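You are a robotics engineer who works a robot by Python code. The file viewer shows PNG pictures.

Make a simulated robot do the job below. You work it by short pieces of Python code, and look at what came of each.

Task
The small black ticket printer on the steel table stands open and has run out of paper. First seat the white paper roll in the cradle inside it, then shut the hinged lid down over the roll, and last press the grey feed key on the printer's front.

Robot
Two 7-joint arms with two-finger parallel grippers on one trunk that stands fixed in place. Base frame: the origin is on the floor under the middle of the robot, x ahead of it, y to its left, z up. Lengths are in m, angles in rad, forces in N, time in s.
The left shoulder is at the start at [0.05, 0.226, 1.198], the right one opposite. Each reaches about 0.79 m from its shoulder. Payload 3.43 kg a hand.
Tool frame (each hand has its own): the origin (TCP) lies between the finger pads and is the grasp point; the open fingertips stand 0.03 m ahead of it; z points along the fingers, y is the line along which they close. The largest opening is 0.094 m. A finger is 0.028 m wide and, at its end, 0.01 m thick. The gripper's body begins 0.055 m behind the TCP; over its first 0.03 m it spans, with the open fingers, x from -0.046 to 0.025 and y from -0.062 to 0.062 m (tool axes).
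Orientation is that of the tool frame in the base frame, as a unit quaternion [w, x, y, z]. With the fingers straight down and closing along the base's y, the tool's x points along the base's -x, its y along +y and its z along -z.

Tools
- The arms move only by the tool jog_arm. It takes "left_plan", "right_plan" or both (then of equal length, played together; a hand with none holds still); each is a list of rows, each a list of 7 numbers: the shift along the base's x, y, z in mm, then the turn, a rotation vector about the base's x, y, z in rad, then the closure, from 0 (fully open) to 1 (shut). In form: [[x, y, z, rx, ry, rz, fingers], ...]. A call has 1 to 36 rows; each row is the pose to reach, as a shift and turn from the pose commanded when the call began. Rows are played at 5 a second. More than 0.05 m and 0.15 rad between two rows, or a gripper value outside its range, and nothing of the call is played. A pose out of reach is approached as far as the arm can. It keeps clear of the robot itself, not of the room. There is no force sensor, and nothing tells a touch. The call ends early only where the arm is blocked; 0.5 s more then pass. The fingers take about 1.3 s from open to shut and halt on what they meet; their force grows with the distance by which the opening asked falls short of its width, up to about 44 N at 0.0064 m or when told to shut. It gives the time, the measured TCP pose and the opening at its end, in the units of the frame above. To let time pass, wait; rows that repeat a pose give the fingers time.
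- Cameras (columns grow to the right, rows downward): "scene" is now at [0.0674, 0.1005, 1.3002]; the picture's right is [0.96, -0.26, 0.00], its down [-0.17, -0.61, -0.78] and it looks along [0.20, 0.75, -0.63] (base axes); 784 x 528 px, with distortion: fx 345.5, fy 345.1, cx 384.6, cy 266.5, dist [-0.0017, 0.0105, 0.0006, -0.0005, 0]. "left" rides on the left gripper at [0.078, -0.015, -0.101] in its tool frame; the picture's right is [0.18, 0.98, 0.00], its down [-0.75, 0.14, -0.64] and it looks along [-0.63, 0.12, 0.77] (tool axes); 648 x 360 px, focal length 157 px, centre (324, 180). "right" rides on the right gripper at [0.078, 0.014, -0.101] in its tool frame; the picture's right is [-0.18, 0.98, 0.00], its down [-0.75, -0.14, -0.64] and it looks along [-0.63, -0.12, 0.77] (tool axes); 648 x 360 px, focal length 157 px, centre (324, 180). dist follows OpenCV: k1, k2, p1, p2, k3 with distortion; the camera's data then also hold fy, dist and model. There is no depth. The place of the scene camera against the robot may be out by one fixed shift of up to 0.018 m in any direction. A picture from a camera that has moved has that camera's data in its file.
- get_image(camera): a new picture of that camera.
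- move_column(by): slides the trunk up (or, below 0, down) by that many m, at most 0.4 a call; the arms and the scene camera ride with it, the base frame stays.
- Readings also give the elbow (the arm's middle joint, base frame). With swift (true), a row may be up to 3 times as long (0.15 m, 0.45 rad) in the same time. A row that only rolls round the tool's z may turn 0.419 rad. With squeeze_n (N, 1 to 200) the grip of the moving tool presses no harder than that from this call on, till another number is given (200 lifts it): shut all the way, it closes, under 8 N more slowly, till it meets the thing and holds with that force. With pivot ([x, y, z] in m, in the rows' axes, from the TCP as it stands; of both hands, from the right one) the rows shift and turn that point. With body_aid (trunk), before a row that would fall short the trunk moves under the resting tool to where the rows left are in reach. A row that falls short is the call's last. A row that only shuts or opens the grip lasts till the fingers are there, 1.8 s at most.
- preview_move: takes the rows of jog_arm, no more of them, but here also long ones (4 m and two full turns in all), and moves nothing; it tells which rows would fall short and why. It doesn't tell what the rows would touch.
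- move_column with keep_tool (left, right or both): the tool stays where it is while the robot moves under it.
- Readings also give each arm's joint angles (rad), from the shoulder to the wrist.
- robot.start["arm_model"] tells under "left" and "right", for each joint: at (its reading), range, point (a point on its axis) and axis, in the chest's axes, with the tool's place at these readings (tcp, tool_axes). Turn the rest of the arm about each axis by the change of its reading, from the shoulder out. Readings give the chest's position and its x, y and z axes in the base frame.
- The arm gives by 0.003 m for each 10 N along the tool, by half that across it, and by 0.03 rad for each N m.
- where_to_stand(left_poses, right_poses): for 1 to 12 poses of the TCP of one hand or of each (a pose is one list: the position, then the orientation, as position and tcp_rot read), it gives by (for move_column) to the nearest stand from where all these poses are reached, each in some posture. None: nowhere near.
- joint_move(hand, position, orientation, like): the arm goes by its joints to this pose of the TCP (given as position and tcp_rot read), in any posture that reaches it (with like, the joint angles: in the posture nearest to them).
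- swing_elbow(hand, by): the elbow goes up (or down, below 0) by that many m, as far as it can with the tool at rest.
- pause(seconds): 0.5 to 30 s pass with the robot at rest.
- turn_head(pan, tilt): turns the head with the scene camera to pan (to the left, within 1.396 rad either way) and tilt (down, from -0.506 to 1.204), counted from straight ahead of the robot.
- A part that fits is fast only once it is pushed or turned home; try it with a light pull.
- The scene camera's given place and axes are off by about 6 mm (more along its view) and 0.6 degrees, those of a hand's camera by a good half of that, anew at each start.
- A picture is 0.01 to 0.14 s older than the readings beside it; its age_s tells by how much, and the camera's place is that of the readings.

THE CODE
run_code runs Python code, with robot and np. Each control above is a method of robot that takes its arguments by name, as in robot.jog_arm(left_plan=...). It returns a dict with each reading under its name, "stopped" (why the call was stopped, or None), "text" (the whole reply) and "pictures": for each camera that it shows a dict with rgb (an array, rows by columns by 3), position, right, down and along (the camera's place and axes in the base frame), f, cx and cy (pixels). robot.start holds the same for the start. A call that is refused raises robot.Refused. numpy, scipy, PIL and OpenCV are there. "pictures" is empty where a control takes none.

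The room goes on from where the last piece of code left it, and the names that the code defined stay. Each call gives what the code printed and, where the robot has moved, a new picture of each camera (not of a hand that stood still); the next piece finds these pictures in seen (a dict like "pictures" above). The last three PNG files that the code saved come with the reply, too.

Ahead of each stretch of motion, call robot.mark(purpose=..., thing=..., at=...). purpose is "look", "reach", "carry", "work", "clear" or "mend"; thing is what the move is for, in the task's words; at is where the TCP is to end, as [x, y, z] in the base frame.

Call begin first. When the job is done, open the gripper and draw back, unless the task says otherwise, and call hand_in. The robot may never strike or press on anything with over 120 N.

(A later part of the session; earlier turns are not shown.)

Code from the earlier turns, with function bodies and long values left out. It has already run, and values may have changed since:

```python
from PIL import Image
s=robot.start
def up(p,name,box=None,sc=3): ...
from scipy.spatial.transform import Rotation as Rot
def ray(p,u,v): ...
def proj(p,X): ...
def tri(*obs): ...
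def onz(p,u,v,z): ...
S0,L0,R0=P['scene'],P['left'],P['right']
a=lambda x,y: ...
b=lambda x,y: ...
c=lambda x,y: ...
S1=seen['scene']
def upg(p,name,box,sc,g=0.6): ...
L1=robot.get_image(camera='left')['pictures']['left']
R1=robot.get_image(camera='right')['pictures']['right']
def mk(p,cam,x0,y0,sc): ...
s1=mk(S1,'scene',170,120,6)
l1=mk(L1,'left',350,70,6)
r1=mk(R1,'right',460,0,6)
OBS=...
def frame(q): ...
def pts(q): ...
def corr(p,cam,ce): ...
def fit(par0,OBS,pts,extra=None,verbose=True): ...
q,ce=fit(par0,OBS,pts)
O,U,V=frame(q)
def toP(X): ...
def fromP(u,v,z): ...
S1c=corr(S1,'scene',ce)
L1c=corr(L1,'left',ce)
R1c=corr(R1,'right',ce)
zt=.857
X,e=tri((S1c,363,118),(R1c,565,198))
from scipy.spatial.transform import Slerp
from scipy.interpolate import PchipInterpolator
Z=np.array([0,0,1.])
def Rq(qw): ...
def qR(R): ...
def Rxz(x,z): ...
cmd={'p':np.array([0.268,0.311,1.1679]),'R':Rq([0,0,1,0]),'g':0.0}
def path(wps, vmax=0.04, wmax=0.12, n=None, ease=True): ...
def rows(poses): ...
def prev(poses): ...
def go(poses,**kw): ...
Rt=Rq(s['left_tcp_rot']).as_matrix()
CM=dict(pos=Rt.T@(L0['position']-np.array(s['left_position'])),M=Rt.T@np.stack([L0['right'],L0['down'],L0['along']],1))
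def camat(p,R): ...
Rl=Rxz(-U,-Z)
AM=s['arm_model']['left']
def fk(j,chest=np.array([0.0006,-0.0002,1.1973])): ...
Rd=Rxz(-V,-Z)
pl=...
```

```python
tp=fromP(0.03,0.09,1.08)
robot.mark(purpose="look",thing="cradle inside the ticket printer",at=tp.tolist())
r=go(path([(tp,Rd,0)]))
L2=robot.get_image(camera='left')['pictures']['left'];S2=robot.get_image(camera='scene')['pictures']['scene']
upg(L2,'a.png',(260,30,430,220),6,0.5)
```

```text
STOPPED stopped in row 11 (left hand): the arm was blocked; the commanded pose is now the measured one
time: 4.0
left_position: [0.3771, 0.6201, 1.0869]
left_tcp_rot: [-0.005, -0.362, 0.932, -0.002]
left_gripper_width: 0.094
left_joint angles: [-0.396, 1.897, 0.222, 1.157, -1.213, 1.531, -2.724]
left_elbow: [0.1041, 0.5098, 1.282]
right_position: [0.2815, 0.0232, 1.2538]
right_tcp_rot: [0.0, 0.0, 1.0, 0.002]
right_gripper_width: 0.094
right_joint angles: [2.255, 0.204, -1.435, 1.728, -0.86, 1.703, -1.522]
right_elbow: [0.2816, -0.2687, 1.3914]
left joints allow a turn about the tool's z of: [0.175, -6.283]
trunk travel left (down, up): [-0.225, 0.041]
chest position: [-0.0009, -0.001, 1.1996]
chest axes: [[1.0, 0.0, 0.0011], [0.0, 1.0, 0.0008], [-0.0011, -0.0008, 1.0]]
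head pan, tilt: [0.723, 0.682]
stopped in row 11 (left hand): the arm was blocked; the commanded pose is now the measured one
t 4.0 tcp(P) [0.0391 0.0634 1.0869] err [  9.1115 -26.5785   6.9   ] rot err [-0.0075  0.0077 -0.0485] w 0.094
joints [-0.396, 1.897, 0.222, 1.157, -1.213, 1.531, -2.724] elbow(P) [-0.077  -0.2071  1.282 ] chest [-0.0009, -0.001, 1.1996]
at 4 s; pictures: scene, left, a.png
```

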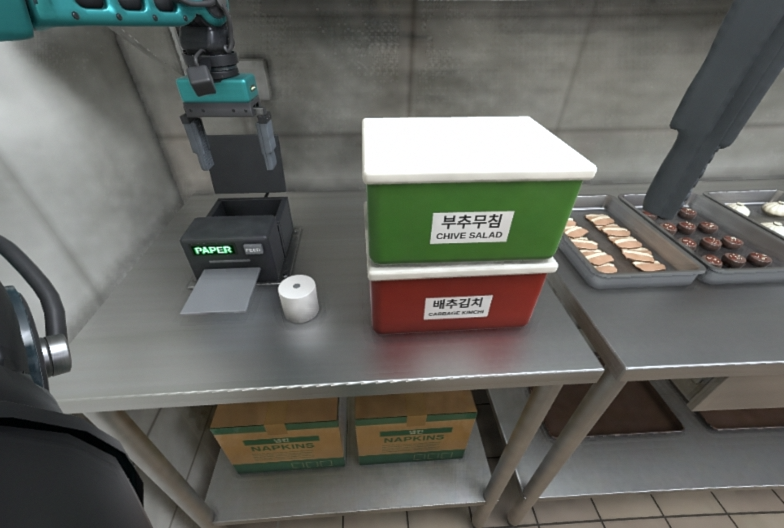

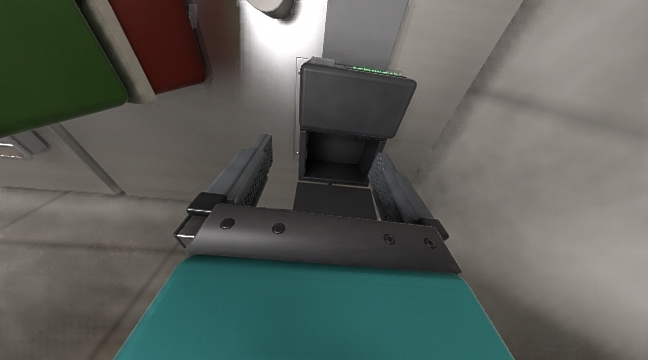

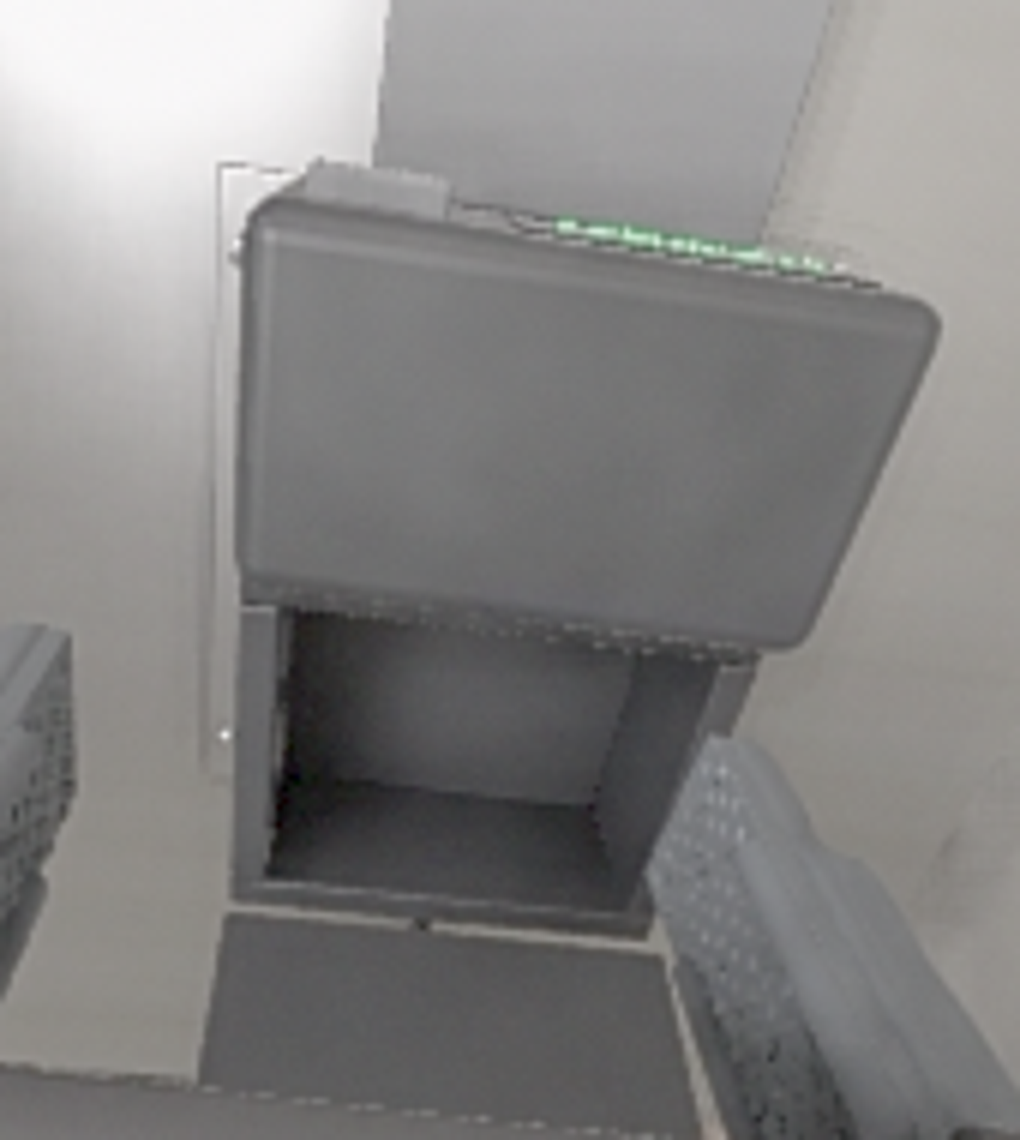

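```python
robot.mark(purpose="look",thing="what blocked the arm above the printer",at=cmd['p'].tolist())
r=robot.turn_head(pan=0.80,tilt=0.25)
print(r['text'])
S3=robot.get_image(camera='scene')['pictures']['scene']
upg(S3,'a.png',(130,60,430,360),4,0.7)
```

```text
time: 5.2
left_position: [0.3771, 0.6201, 1.0869]
left_tcp_rot: [-0.004, -0.361, 0.932, -0.002]
left_gripper_width: 0.094
left_joint angles: [-0.398, 1.897, 0.222, 1.155, -1.213, 1.531, -2.726]
left_elbow: [0.1041, 0.5098, 1.282]
right_position: [0.2815, 0.0229, 1.2537]
right_tcp_rot: [0.0, 0.0, 1.0, 0.002]
right_gripper_width: 0.094
right_joint angles: [2.255, 0.204, -1.435, 1.728, -0.859, 1.703, -1.522]
right_elbow: [0.2816, -0.2687, 1.3914]
trunk travel left (down, up): [-0.225, 0.041]
chest position: [-0.0008, -0.0013, 1.1995]
chest axes: [[1.0, 0.0, 0.001], [0.0, 1.0, 0.0011], [-0.001, -0.0011, 1.0]]
head pan, tilt: [0.799, 0.248]
at 5 s; pictures: scene, a.png
```

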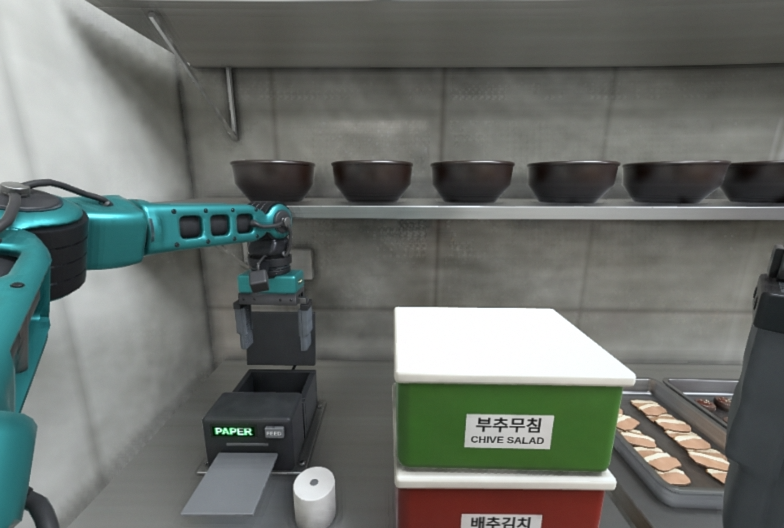

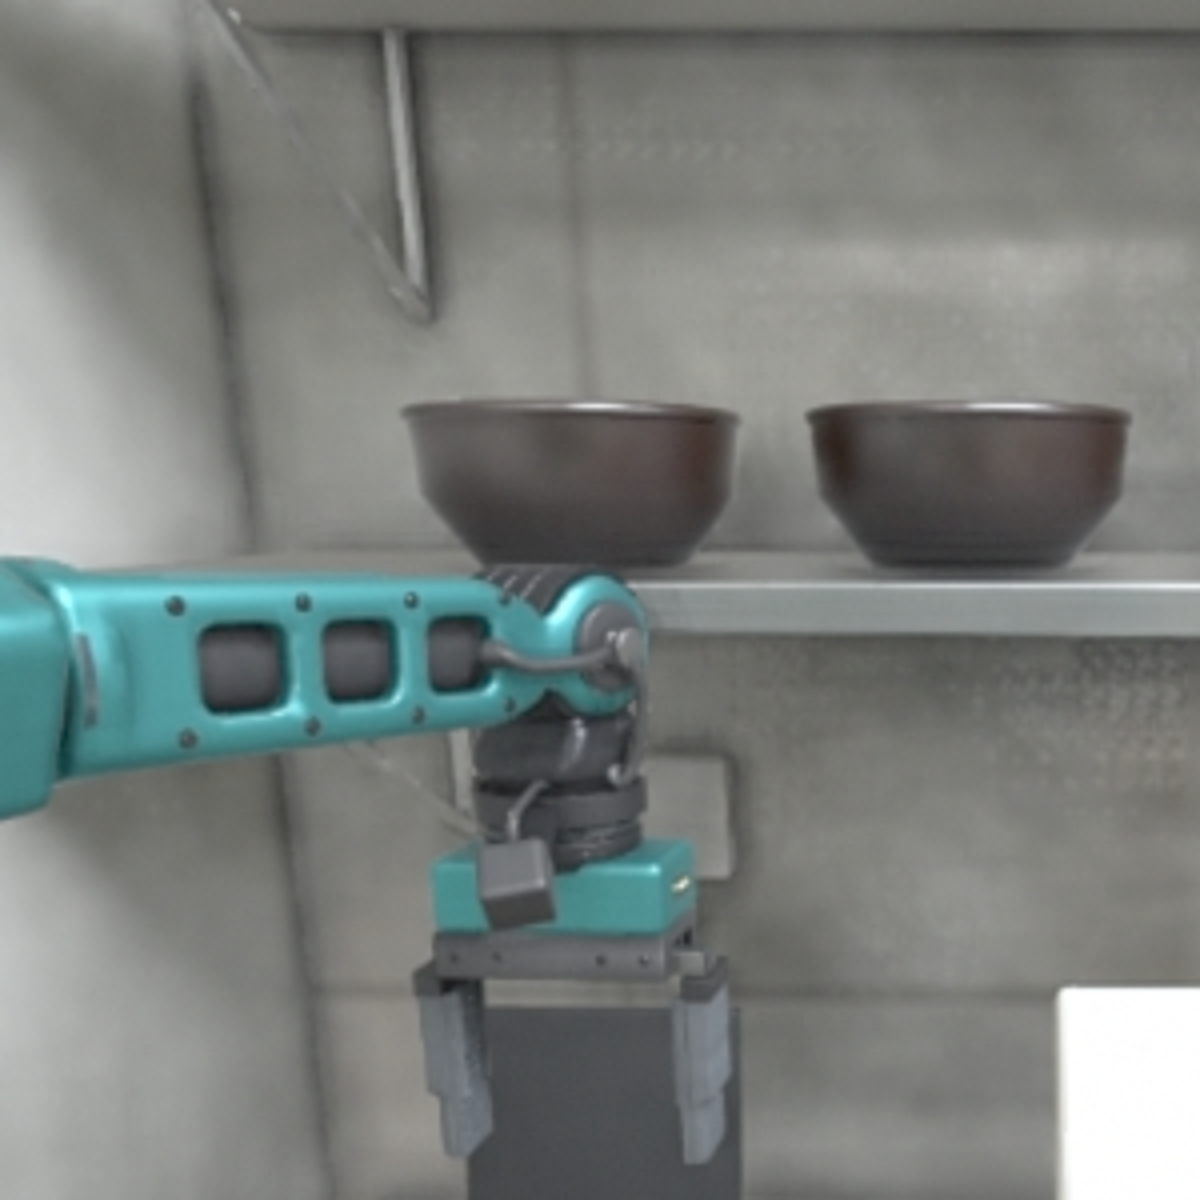

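```python
tp=fromP(0.048,0.025,1.075)
robot.mark(purpose="mend",thing="draw the wrist off the wall shelf",at=tp.tolist())
r=go(path([(tp,cmd['R'],0)],n=3))
print(r['text'])
L4=robot.get_image(camera='left')['pictures']['left'];S4=robot.get_image(camera='scene')['pictures']['scene']
def upc(p,name,box,sc,lo,hi):
    g=p['rgb'].astype(float).mean(2);g=np.clip((g-lo)/(hi-lo),0,1)**0.7*255
    im=Image.fromarray(g.astype(np.uint8)).crop(box);im.resize((int(im.width*sc),int(im.height*sc)),Image.BICUBIC).save(name)
upc(L2,'a.png',(290,115,390,200),12,5,90)
upg(L4,'b.png',(250,0,430,220),6,0.6)
upg(S4,'c.png',(170,290,350,528),6,0.7)
```

```text
t 6.4 tcp(P) [0.049  0.0277 1.0744] err [ 1.0085  2.7431 -0.6   ] rot err [-0.0007  0.0019 -0.0019] w 0.094
joints [-0.042, 1.749, 0.045, 1.405, -1.391, 1.613, -2.557] elbow(P) [-0.11   -0.2196  1.2517] chest [0.0004, -0.0004, 1.1978]
time: 6.4
left_position: [0.359, 0.5878, 1.0744]
left_tcp_rot: [-0.006, -0.361, 0.932, -0.002]
left_gripper_width: 0.094
left_joint angles: [-0.042, 1.749, 0.045, 1.405, -1.391, 1.613, -2.557]
left_elbow: [0.0719, 0.5242, 1.2517]
right_position: [0.2837, 0.0225, 1.2528]
right_tcp_rot: [-0.001, 0.0, 1.0, 0.001]
right_gripper_width: 0.094
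right_joint angles: [2.255, 0.204, -1.435, 1.728, -0.859, 1.703, -1.522]
right_elbow: [0.2816, -0.2687, 1.3914]
left joints allow a turn about the tool's z of: [0.349, -6.109]
trunk travel left (down, up): [-0.225, 0.041]
chest position: [0.0004, -0.0004, 1.1978]
chest axes: [[1.0, 0.0, -0.0001], [0.0, 1.0, 0.0], [0.0001, 0.0, 1.0]]
head pan, tilt: [0.799, 0.248]
at 6 s; pictures: scene, left, a.png, b.png, c.png
```

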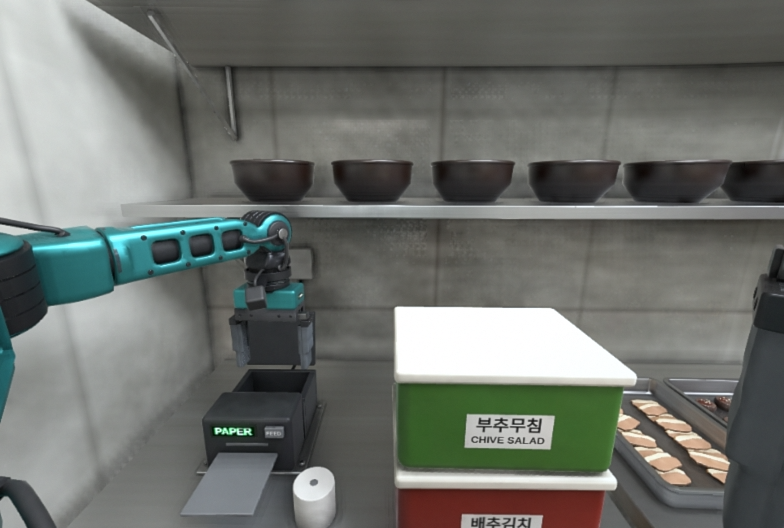

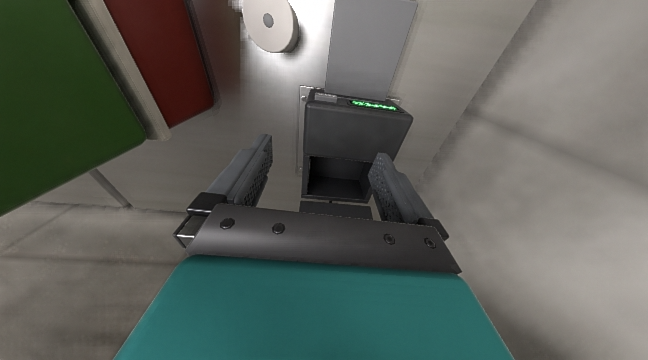

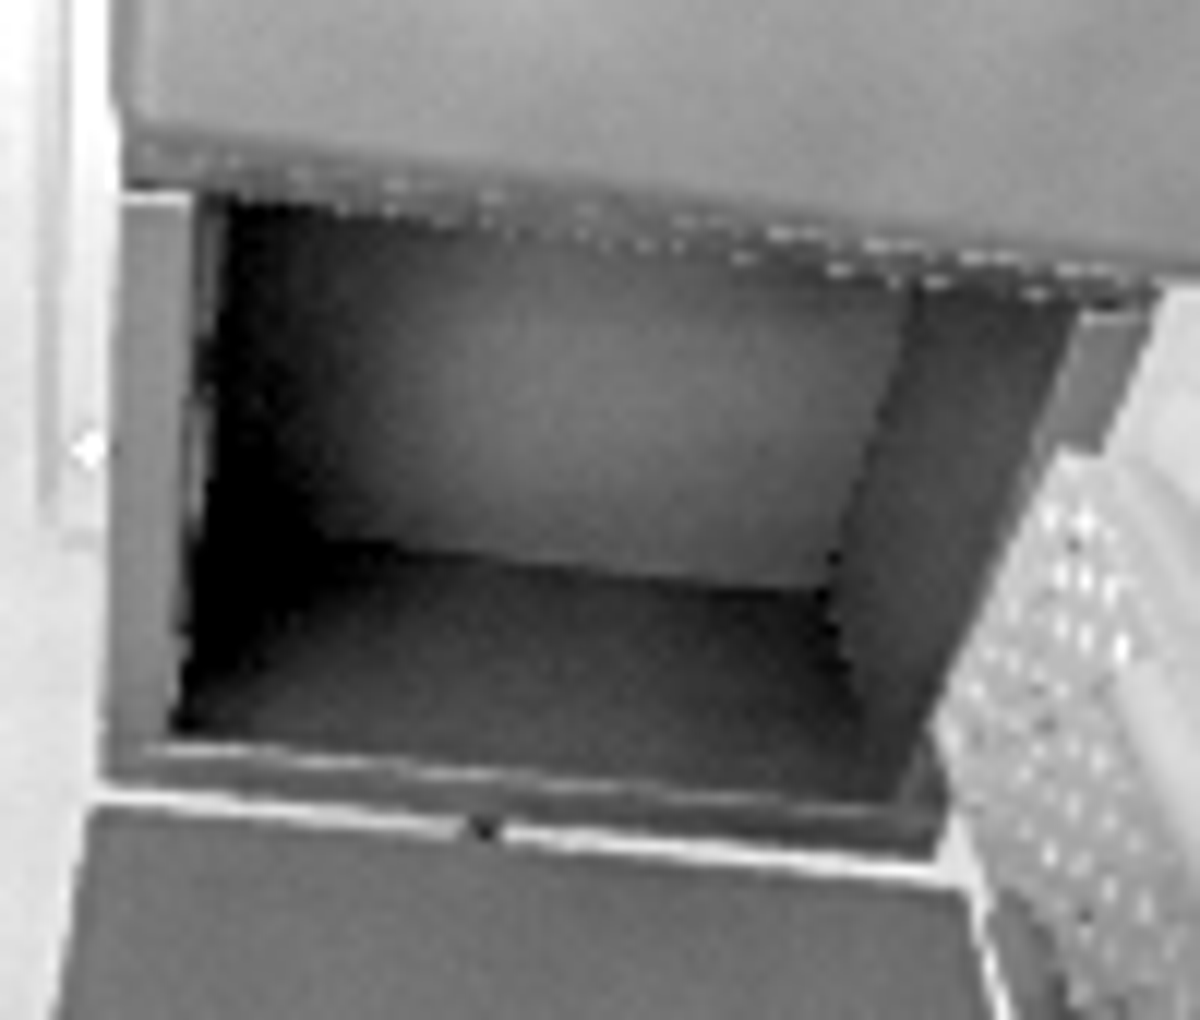

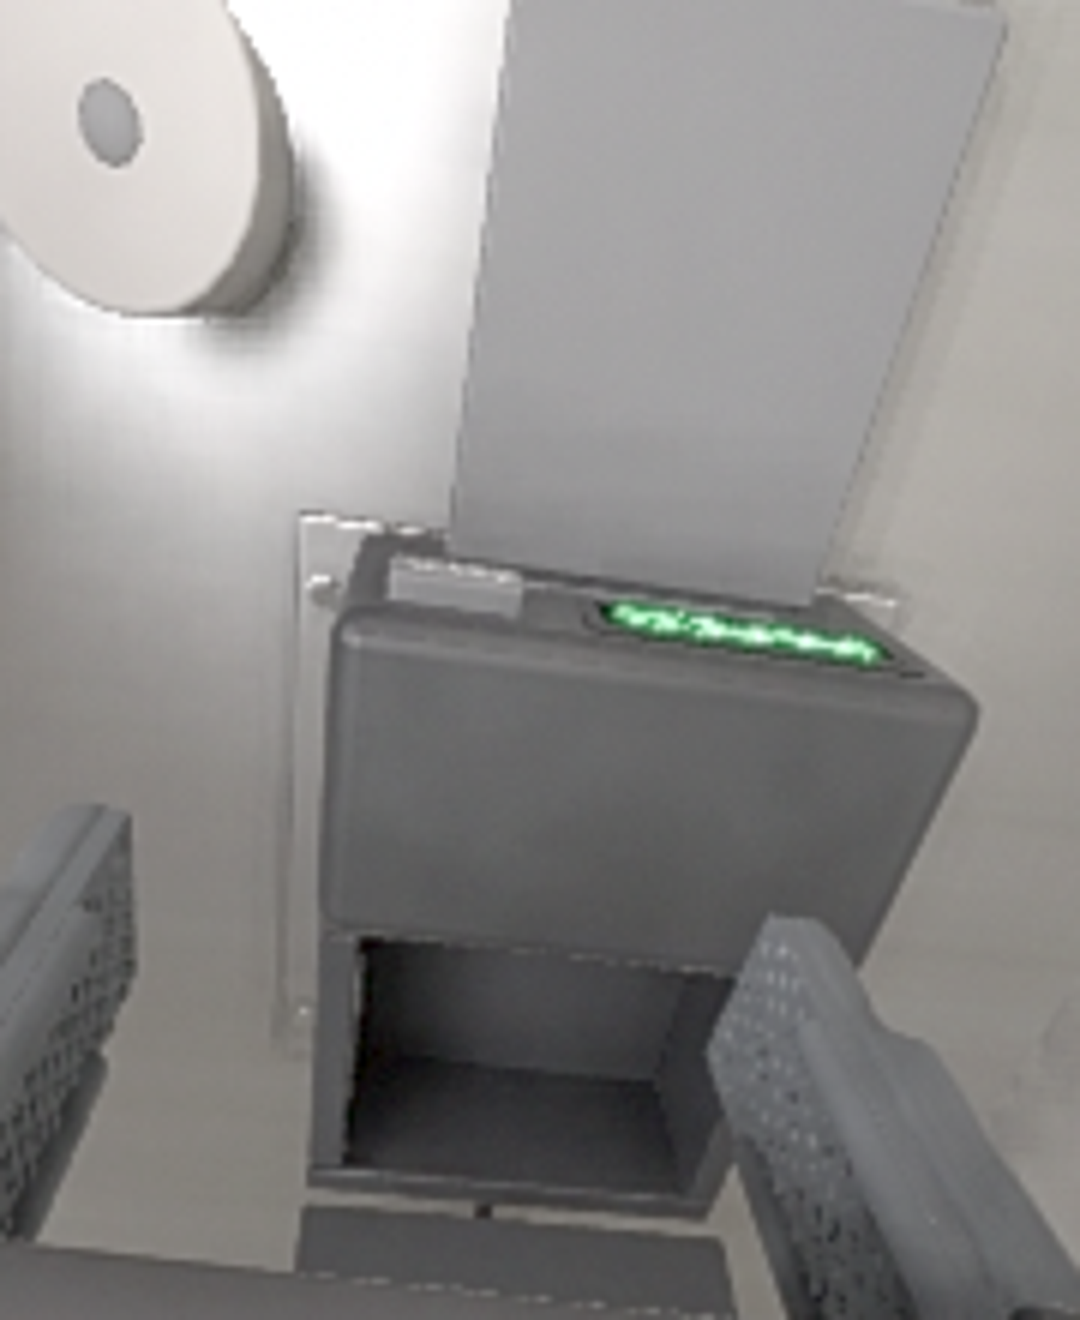

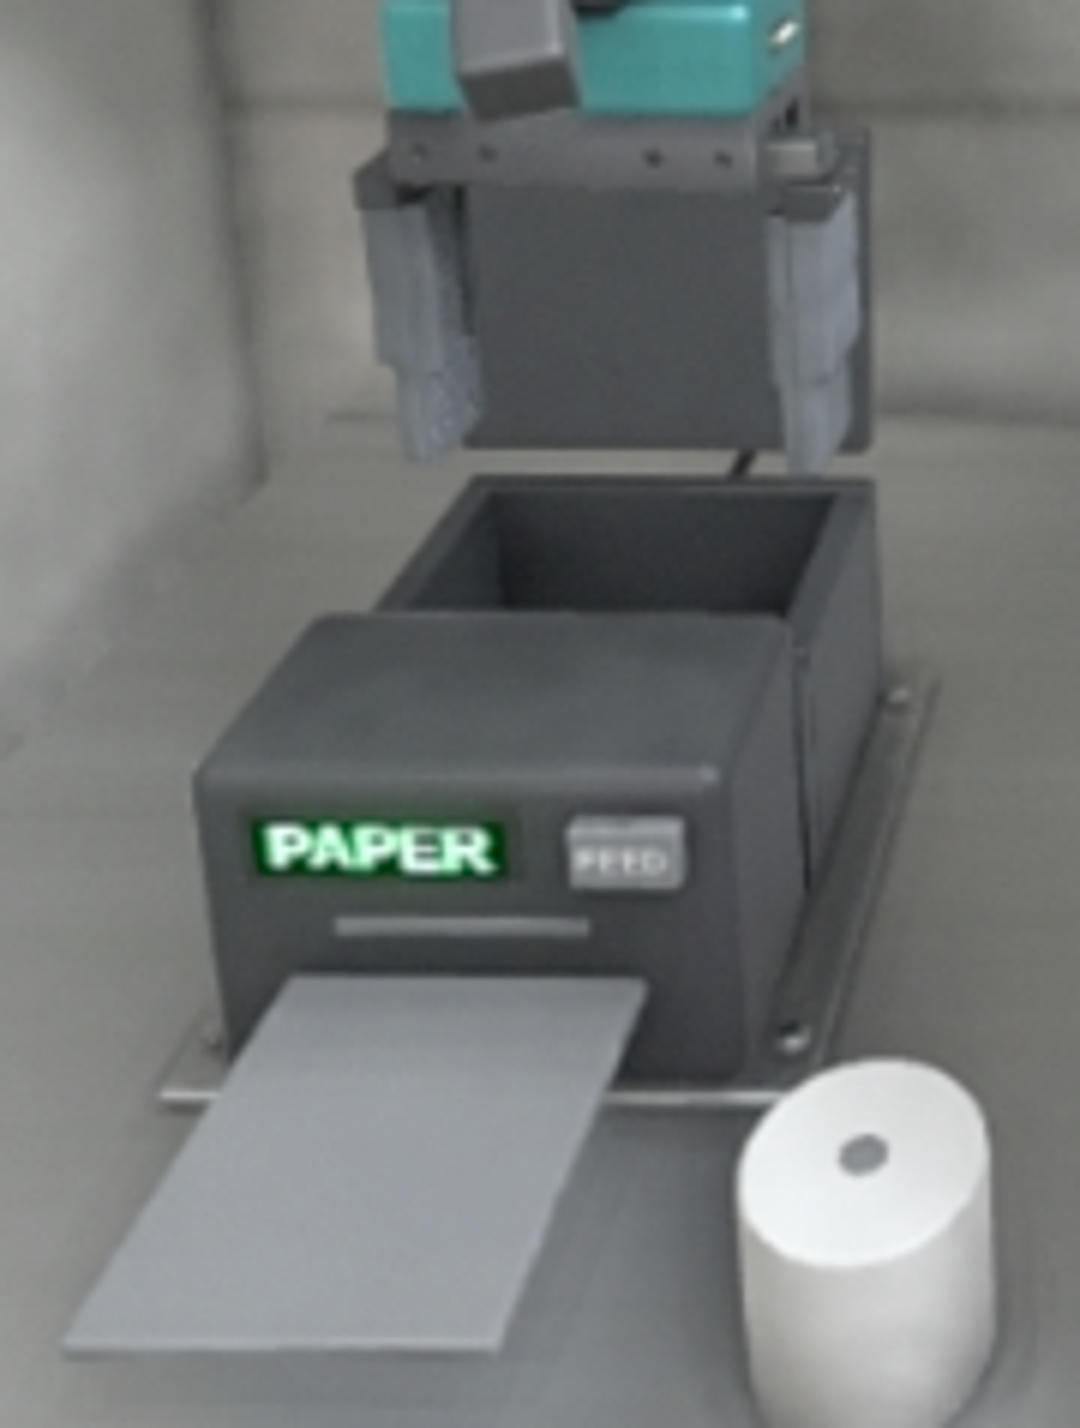

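```python
l2=mk(L2,'left',290,115,12); l2b=mk(L2,'left',260,30,6); l4=mk(L4,'left',250,0,6); s4=mk(S4,'scene',170,290,6)
OBS2={k:list(v) for k,v in OBS.items()}
def add(k,*o): OBS2.setdefault(k,[]).extend(o)
add('bR',l2(103,778),l4(308,1184),s4(875,479));add('bL',l2(934,860),l4(707,1220),s4(472,477))
add('biR',l2(172,733),l4(343,1164),s4(836,495));add('biL',l2(893,808),l4(680,1196),s4(487,492))
add('lidLR',l2(88,806),l4(301,1205),s4(874,451));add('lidLL',l2(970,893),l4(722,1240));add('lidTR',s4(868,131))
add('flBL',l2(826,592),l4(655,1082))
add('scBR',l2(88,450),l4(302,1012),s4(899,696));add('scFR',l4(320,590),s4(792,1038))
add('roll',l4(110,122),s4(863,1154))
add('trNL',l4(1008,12),s4(63,1352));add('trNR',s4(500,1350));add('trFL',s4(292,977));add('trFR',s4(648,981))
add('slL',s4(336,927));add('slR',s4(590,928))
add('kTR',l4(391,566),s4(683,829),l2b(320,162));add('kTL',l4(522,577),s4(570,829),l2b(451,182));add('kBR',s4(684,888));add('kBL',s4(571,888))
add('fTL',l4(978,712),l2b(942,322),s4(194,772));add('fTR',l4(338,628),l2b(252,222),s4(725,772))
add('fBL',l2b(805,648),s4(318,615));add('fBR',l2b(238,570),l4(322,922),s4(790,618))
add('wFR',l2(120,198));add('wFL',l2(1150,318))
del OBS2['key']
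par1=dict(q);par1.update(zfl=.87,kw=.015,kh=.009,vw=.09)
def pts2(q):
    d=pts(q);O,U,V=frame(q);f=lambda u,v,z:O+u*U+v*V+np.array([0,0,z])
    d.update(flBL=f(-q['Wi'],q['vi'],q['zfl']),kTR=f(q['ku']+q['kw'],q['kv'],q['kz']+q['kh']),kTL=f(q['ku']-q['kw'],q['kv'],q['kz']+q['kh']),
      kBR=f(q['ku']+q['kw'],q['kv'],q['kz']-q['kh']),kBL=f(q['ku']-q['kw'],q['kv'],q['kz']-q['kh']),fBR=f(q['Wf'],q['vf'],q['zf']),wFR=f(q['Wb'],q['vw'],q['zb']),wFL=f(-q['Wb'],q['vw'],q['zb']))
    return d
q,ce=fit(par1,OBS2,pts2)
O,U,V=frame(q);print(O,U,V);print('roll',toP([q['rx'],q['ry'],q['rz']]))
S4c=corr(S4,'scene',ce);L4c=corr(L4,'left',ce);S1c=corr(S1,'scene',ce);L1c=corr(L1,'left',ce);R1c=corr(R1,'right',ce)
def onv(p,u,v,vv):
    o,d=ray(p,u,v);return toP(o+d*(vv-(o-O)@V)/(d@V))
for vv in (.095,.11): print('shelf',vv,onv(S4c,330,206.2,vv),onv(S4c,330,218.3,vv),onv(S4c,123,205,vv))
for nm,pc,f,ps in (('S',S1c,s1,[(647,1010),(873,985),(760,1072),(775,926)]),('L',L4c,l4,[(260,150),(150,313),(228,10)])):
    print(nm,[round(np.linalg.norm(onz(pc,*f(*x)[2:],q['rz'])[:2]-[q['rx'],q['ry']]),4) for x in ps])
for z in (.85,.855,.86,.865):
    print(z,'bottom',[round(np.linalg.norm(onz(pc,*f(*x)[2:],z)[:2]-[q['rx'],q['ry']]),4) for pc,f,x in((S1c,s1,(785,1217)),(L1c,l1,(140,324)),(R1c,r1,(108,500)),(L4c,l4,(293,200)))])
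upg(S4,'a.png',(200,190,350,380),7,0.7)
```

```text
rms 1.0497874804858722
ox 0.3099±0.0013; oy 0.6087±0.0011; th -0.7818±0.0024; Wl 0.0748±0.0004; vl 0.1880±0.0014; zl 0.9513±0.0032; vu 0.2108±0.0019; zu 1.0656±0.0031; Wb 0.0742±0.0004; vb 0.1938±0.0013; zb 0.9359±0.0032; Wi 0.0629±0.0004; vi 0.1814±0.0012; tL -0.0491±0.0007; tR 0.0502±0.0006; tv -0.0061±0.0010; tz 0.8978±0.0032; tvn -0.1143±0.0008; tzn 0.8954±0.0031; ku 0.0484±0.0005; kv -0.0103±0.0006; kz 0.9401±0.0031; rx 0.3469±0.0015; ry 0.4671±0.0010; rz 0.9089±0.0031; sL -0.0385±0.0006; sR 0.0329±0.0006; sz 0.9094±0.0032; scu 0.0854±0.0005; scvB 0.1741±0.0014; scvF 0.0148±0.0010; scz 0.8587±0.0034; Wf 0.0727±0.0005; zf 0.9592±0.0031; vf 0.0717±0.0008; zfl 0.8705±0.0037; kw 0.0147±0.0003; kh 0.0092±0.0004; vw 0.0890±0.0009
{'scene': array([-0.0004,  0.0021,  0.0062,  0.0081,  0.0027, -0.003 ,  0.0016,
        0.0057, -0.0054]), 'left': array([ 0.0015,  0.0036,  0.0033,  0.0025, -0.0005,  0.0065]), 'right': array([-0.0002, -0.0007,  0.0018, -0.0059,  0.0025, -0.004 ])}
[0.3099 0.6087 0.    ] [ 0.7096 -0.7046  0.    ] [0.7046 0.7096 0.    ]
roll [ 0.1261 -0.0744  0.9089]
shelf 0.095 [0.1357 0.095  1.3004] [0.135 0.095 1.28 ] [-0.214   0.095   1.3008]
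shelf 0.11 [0.1332 0.11   1.2994] [0.1325 0.11   1.2785] [-0.2254  0.11    1.2998]
S [np.float64(0.0305), np.float64(0.0304), np.float64(0.0314), np.float64(0.0293)]
L [np.float64(0.0289), np.float64(0.0297), np.float64(0.029)]
0.85 bottom [np.float64(0.0285), np.float64(0.0285), np.float64(0.0291), np.float64(0.0289)]
0.855 bottom [np.float64(0.0332), np.float64(0.0306), np.float64(0.0326), np.float64(0.0295)]
0.86 bottom [np.float64(0.038), np.float64(0.0328), np.float64(0.0363), np.float64(0.0302)]
0.865 bottom [np.float64(0.0427), np.float64(0.035), np.float64(0.0402), np.float64(0.0308)]
at 6 s; pictures: a.png
```

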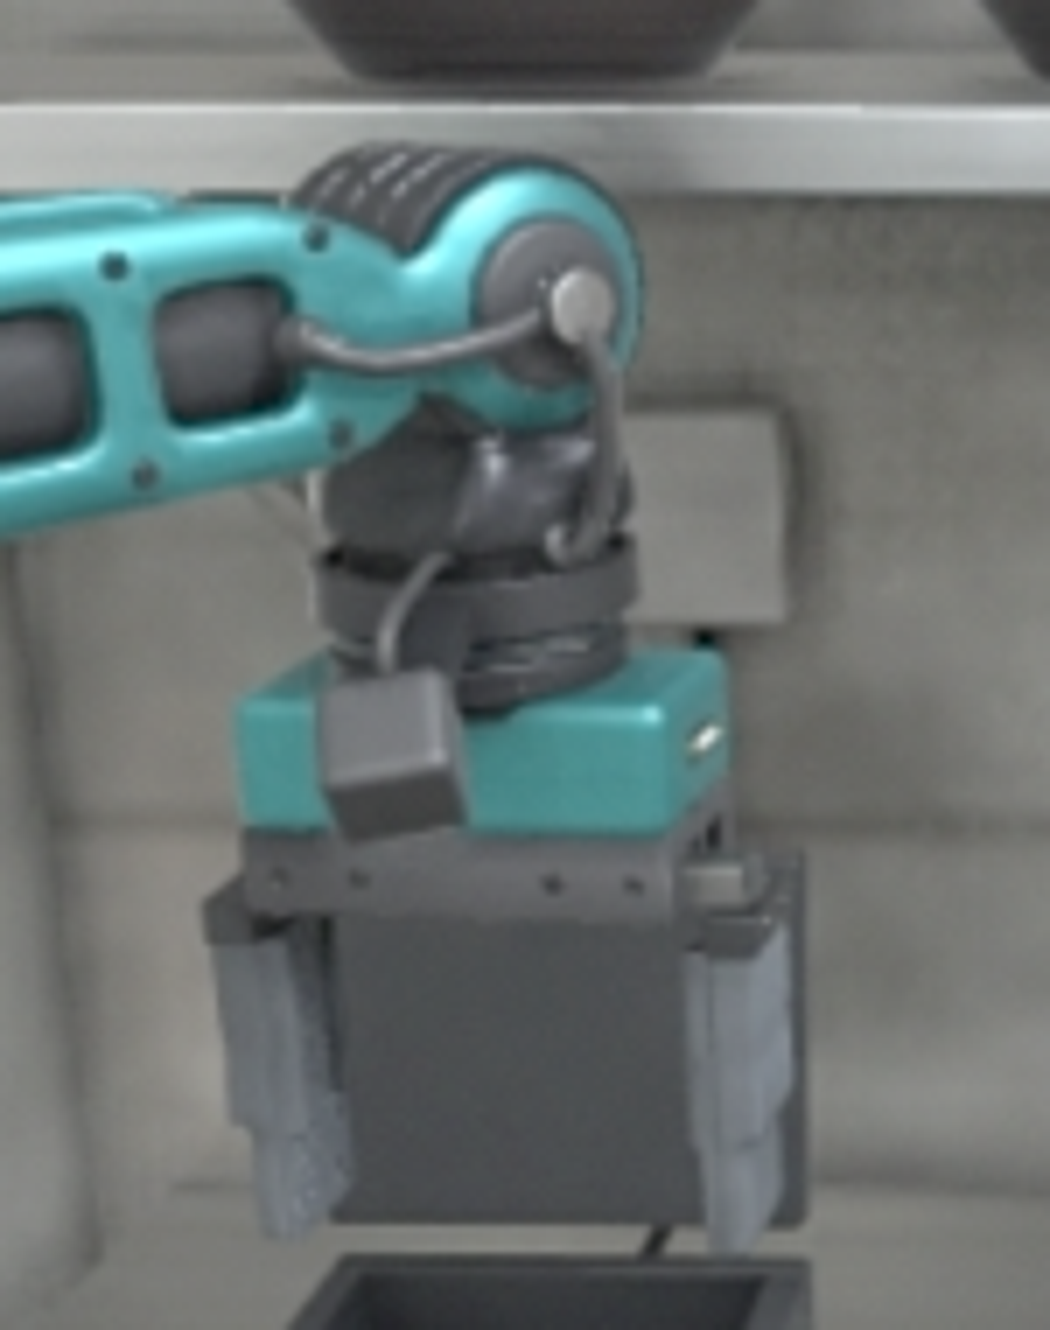

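```python
for vv in (.38,.41): print('corner',onv(S4c,205,330,vv),onv(S4c,184,130,vv),onv(S1c,182,185,vv))
def Rb(deg,yaw=0):
    b=np.radians(deg);return Rot.from_rotvec(Z*np.radians(yaw))*Rxz(-np.cos(b)*V-np.sin(b)*Z,np.sin(b)*V-np.cos(b)*Z)
def simik(j,poses,chest=np.array([0.0006,-0.0002,1.1973]),show=True):
    j=np.array(j,float);out=[]
    for p,R,g in poses:
        for it in range(30):
            p0,R0,_=fk(j,chest);e=np.r_[p-p0,(R*R0.inv()).as_rotvec()*.2]
            if np.linalg.norm(e)<1e-4: break
            J=np.zeros((6,7))
            for i in range(7):
                jj=j.copy();jj[i]+=1e-5;p1,R1,_=fk(jj,chest);J[:,i]=np.r_[p1-p0,(R1*R0.inv()).as_rotvec()*.2]/1e-5
            j+=0.7*J.T@np.linalg.solve(J@J.T+1e-5*np.eye(6),e)
        pp=fk(j,chest)[2];out.append(j.copy())
        if show: print(toP(p).round(3),j.round(2),'elbow',toP(pp[3]).round(3),'wrist',toP(pp[5]).round(3))
    return out
ru,rv,_=toP([q['rx'],q['ry'],0]);B=12
Rg=Rb(B);zg=Rg.apply([0,0,1])
G=fromP(ru,rv,0.899)
W=[(fromP(0.105,-0.05,1.035),Rb(8),0.05),(G-0.06*zg,Rg,0.1),(G,Rg,0.1),
 (fromP(ru-.01,rv,0.98),Rg,.1),(fromP(0.06,0.0,1.028),Rg,.1),(fromP(0,0.125,1.025),Rg,.1),(fromP(0,0.135,0.9185),Rg,.1),
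 (fromP(0,0.125,1.0),Rg,.1),(fromP(0,0.16,1.09),Rb(45),.1),(fromP(0,0.215,1.10),Rb(58),.1),(fromP(0,0.22,1.075),Rb(55),.1),(fromP(0,0.12,1.06),Rb(45),.1),(fromP(0,0.08,0.98),Rb(40),.1),(fromP(0.03,-0.02,1.03),Rb(50),.1),(fromP(0.048,-0.06,0.95),Rb(58),.1)]
_=simik(r['left_joint angles'],W)
_=prev(W)
```

```text
corner [-0.2653  0.38    0.9443] [-0.2532  0.38    1.4592] [-0.2378  0.38    0.8826]
corner [-0.2824  0.41    0.9307] [-0.2699  0.41    1.4633] [-0.254   0.41    0.8689]
[ 0.105 -0.05   1.035] [ 0.45  1.8  -0.52  1.9  -1.52  1.37 -2.12] elbow [-0.131 -0.25   1.257] wrist [ 0.105 -0.076  1.223]
[ 0.126 -0.087  0.958] [ 0.37  1.75 -0.68  2.09 -1.78  1.16 -1.85] elbow [-0.127 -0.241  1.242] wrist [ 0.126 -0.126  1.144]
[ 0.126 -0.074  0.899] [ 0.3   1.62 -0.73  1.98 -1.92  1.1  -1.84] elbow [-0.118 -0.229  1.203] wrist [ 0.126 -0.114  1.085]
[ 0.116 -0.074  0.98 ] [ 0.39  1.81 -0.65  2.05 -1.7   1.17 -1.93] elbow [-0.129 -0.248  1.258] wrist [ 0.116 -0.114  1.166]
[ 0.06  -0.     1.028] [ 0.42  1.85 -0.61  1.74 -1.5   1.22 -2.3 ] elbow [-0.132 -0.255  1.271] wrist [ 0.06  -0.04   1.214]
[0.    0.125 1.025] [ 0.76  1.28 -0.29  0.97 -2.1   1.63 -2.87] elbow [-0.062 -0.194  1.142] wrist [0.    0.086 1.211]
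[0.    0.135 0.918] [ 0.62  1.16 -0.31  0.82 -2.1   1.39 -2.92] elbow [-0.046 -0.196  1.107] wrist [0.    0.096 1.104]
[0.    0.125 1.   ] [ 0.67  1.27 -0.28  0.97 -2.06  1.57 -2.86] elbow [-0.065 -0.197  1.135] wrist [0.    0.086 1.186]
[0.   0.16 1.09] [ 0.32  1.76 -0.46  1.37 -1.85  0.81 -2.42] elbow [-0.124 -0.24   1.249] wrist [-0.     0.026  1.224]
[-0.     0.215  1.1  ] [ 0.35  1.48 -0.22  1.2  -2.24  0.78 -2.49] elbow [-0.106 -0.22   1.175] wrist [0.    0.054 1.201]
[-0.     0.22   1.075] [ 0.44  1.39 -0.23  1.13 -2.25  0.82 -2.59] elbow [-0.094 -0.213  1.153] wrist [0.    0.064 1.184]
[-0.    0.12  1.06] [ 0.45  1.89 -0.78  1.58 -1.93  0.68 -2.18] elbow [-0.137 -0.262  1.276] wrist [ 0.    -0.014  1.194]
[-0.    0.08  0.98] [ 0.43  1.87 -0.97  1.69 -2.08  0.59 -1.96] elbow [-0.137 -0.26   1.27 ] wrist [ 0.    -0.042  1.126]
[ 0.03 -0.02  1.03] [ 0.57  2.14 -1.13  2.23 -2.63  0.74 -1.32] elbow [-0.153 -0.317  1.326] wrist [ 0.03  -0.165  1.152]
[ 0.048 -0.06   0.95 ] [ 0.67  1.89 -1.51  2.31 -3.23  1.07 -0.96] elbow [-0.154 -0.278  1.257] wrist [ 0.048 -0.221  1.051]
left hand would fall short: row 15 (row 15: joint 5 at its end (1 is at the shoulder); short by 0.033 m and 0.052 rad; another posture of the arm reaches the last pose; with body_aid the robot looks for a place from which the rows are in reach)
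at 6 s; pictures: scene
```

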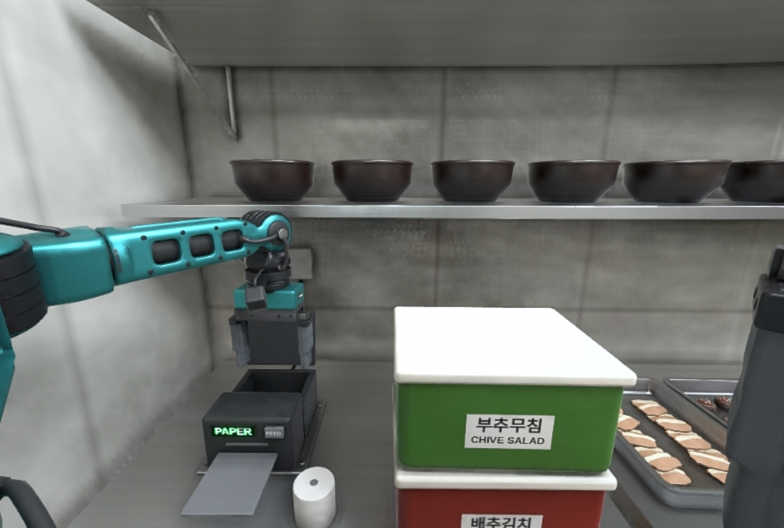

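```python
robot.mark(purpose="reach",thing="white paper roll",at=G.tolist())
pl=path([(fromP(0.105,-0.055,1.03),Rb(8),0.05),(fromP(ru,rv-0.008,0.962),Rg,0.09),(G,Rg,0.09)],vmax=0.033)
print(len(pl))
r=go(pl)
L5=robot.get_image(camera='left')['pictures']['left']
cmd_g=cmd['g']
L5c=corr(L5,'left',ce);print(proj(L5c,[q['rx'],q['ry'],q['rz']]))
upg(L5,'a.png',(220,80,460,260),5,0.8)
```

```text
9
t 8.6 tcp(P) [ 0.1255 -0.0731  0.8975] err [-0.5383  1.2198 -1.5   ] rot err [ 0.0001  0.0058 -0.007 ] w 0.086
joints [0.19, 1.599, -0.62, 1.963, -1.934, 1.103, -1.855] elbow(P) [-0.1193 -0.2265  1.2041] chest [0.0002, 0.0016, 1.2041]
[[321.5132 179.7216]]
at 9 s; pictures: scene, left, a.png
```

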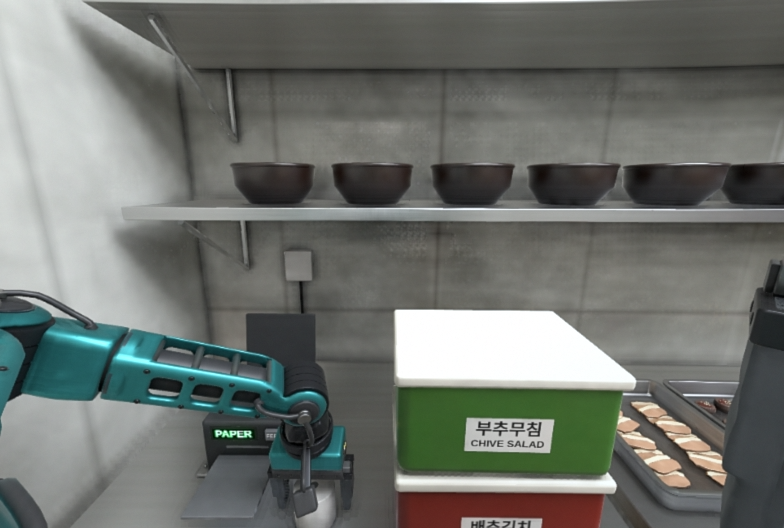

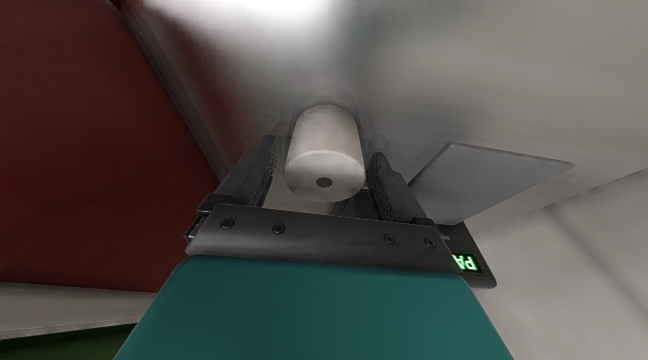

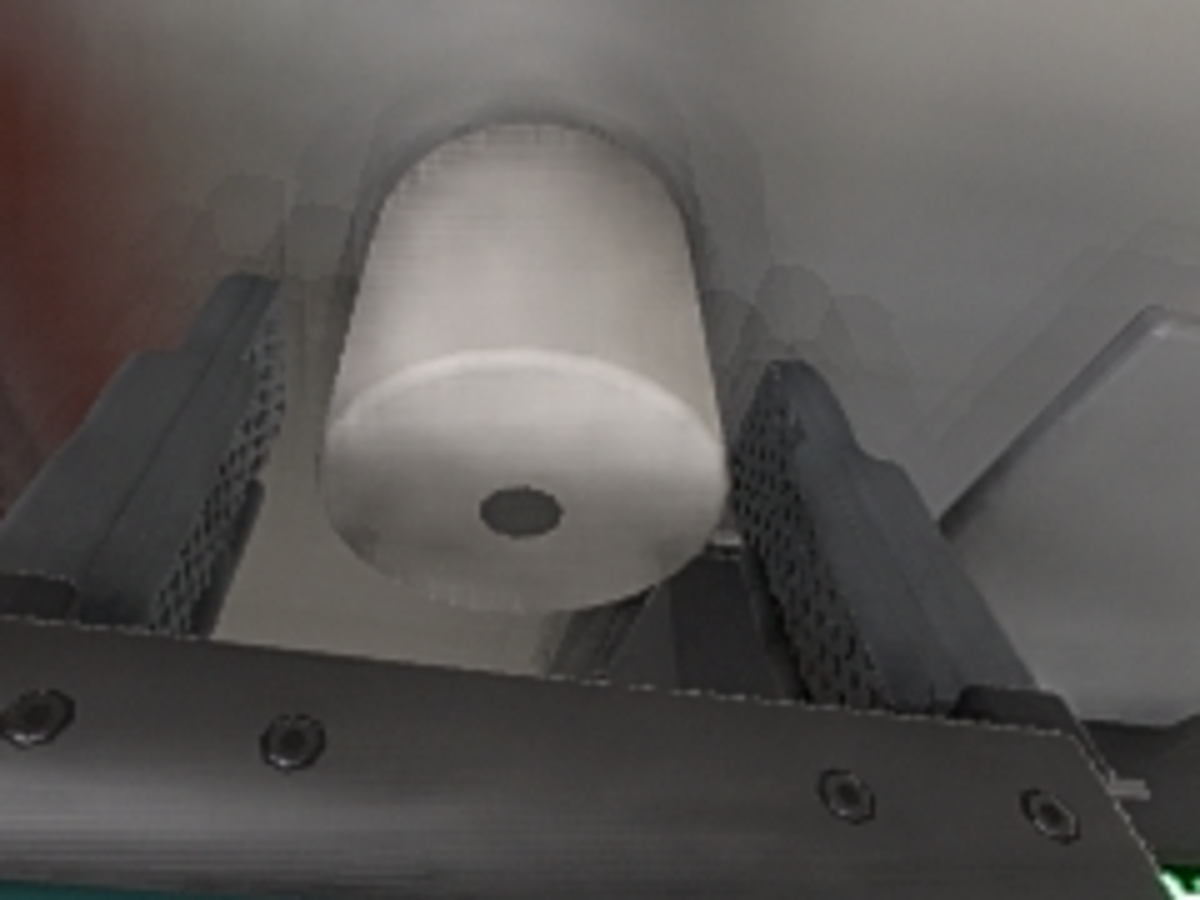

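```python
r=go([(cmd['p'],cmd['R'],1.0)],squeeze_n=28)
L6=robot.get_image(camera='left')['pictures']['left']
print(r['left_position'],r['left_tcp_rot'])
upg(L6,'a.png',(220,80,460,260),5,0.8)
l5=mk(L5,'left',220,80,5);add('roll',l5(521,512))
add('trNR',l5(1152,305))
q,ce=fit(dict(q),OBS2,pts2)
O,U,V=frame(q);print(O,U,V);print('roll',toP([q['rx'],q['ry'],q['rz']]),'tcp',toP(r['left_position']))
L5c=corr(L5,'left',ce)
for z in (.848,.852,.856): print(z,np.linalg.norm(onz(L5c,*l5(540,122)[2:],z)[:2]-[q['rx'],q['ry']]))
print('top r',[np.linalg.norm(onz(L5c,*l5(*x)[2:],q['rz'])[:2]-[q['rx'],q['ry']]) for x in ((530,350),(324,470),(728,480),(520,612))])
```

```text
t 10.1 tcp(P) [ 0.1255 -0.0731  0.8976] err [-0.5383  1.2198 -1.4   ] rot err [ 0.0008  0.004  -0.0071] w 0.062
joints [0.19, 1.599, -0.62, 1.963, -1.934, 1.103, -1.854] elbow(P) [-0.1193 -0.2265  1.2041] chest [0.0002, 0.0016, 1.2041]
[0.3474, 0.4683, 0.8976] [0.095, -0.379, 0.92, 0.041]
rms 1.0835431297774483
ox 0.3088±0.0010; oy 0.6079±0.0010; th -0.7857±0.0022; Wl 0.0743±0.0003; vl 0.1861±0.0011; zl 0.9498±0.0020; vu 0.2086±0.0016; zu 1.0635±0.0020; Wb 0.0738±0.0003; vb 0.1918±0.0010; zb 0.9345±0.0020; Wi 0.0626±0.0003; vi 0.1795±0.0010; tL -0.0487±0.0006; tR 0.0501±0.0006; tv -0.0069±0.0010; tz 0.8967±0.0019; tvn -0.1143±0.0006; tzn 0.8937±0.0018; ku 0.0482±0.0004; kv -0.0101±0.0006; kz 0.9382±0.0018; rx 0.3452±0.0010; ry 0.4669±0.0010; rz 0.9079±0.0018; sL -0.0386±0.0005; sR 0.0326±0.0006; sz 0.9074±0.0018; scu 0.0849±0.0004; scvB 0.1726±0.0013; scvF 0.0143±0.0010; scz 0.8574±0.0020; Wf 0.0724±0.0004; zf 0.9572±0.0019; vf 0.0713±0.0008; zfl 0.8693±0.0024; kw 0.0147±0.0003; kh 0.0092±0.0004; vw 0.0883±0.0008
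{'scene': array([-0.0011,  0.0022,  0.0056,  0.0068,  0.0042, -0.0029,  0.0014,
        0.0074, -0.0081]), 'left': array([0.0013, 0.0012, 0.0056, 0.0055, 0.0002, 0.0099]), 'right': array([ 0.0006, -0.0018,  0.0024, -0.004 ,  0.0007, -0.0053])}
[0.3088 0.6079 0.    ] [ 0.7069 -0.7073  0.    ] [0.7073 0.7069 0.    ]
roll [ 0.1255 -0.0739  0.9079] tcp [ 0.126  -0.0714  0.8976]
0.848 0.028010745982406077
0.852 0.029905356085345426
0.856 0.03180040600083332
top r [np.float64(0.030016717221056182), np.float64(0.02827308707688703), np.float64(0.029712373197629652), np.float64(0.028985325454337935)]
at 10 s; pictures: scene, left, a.png
```

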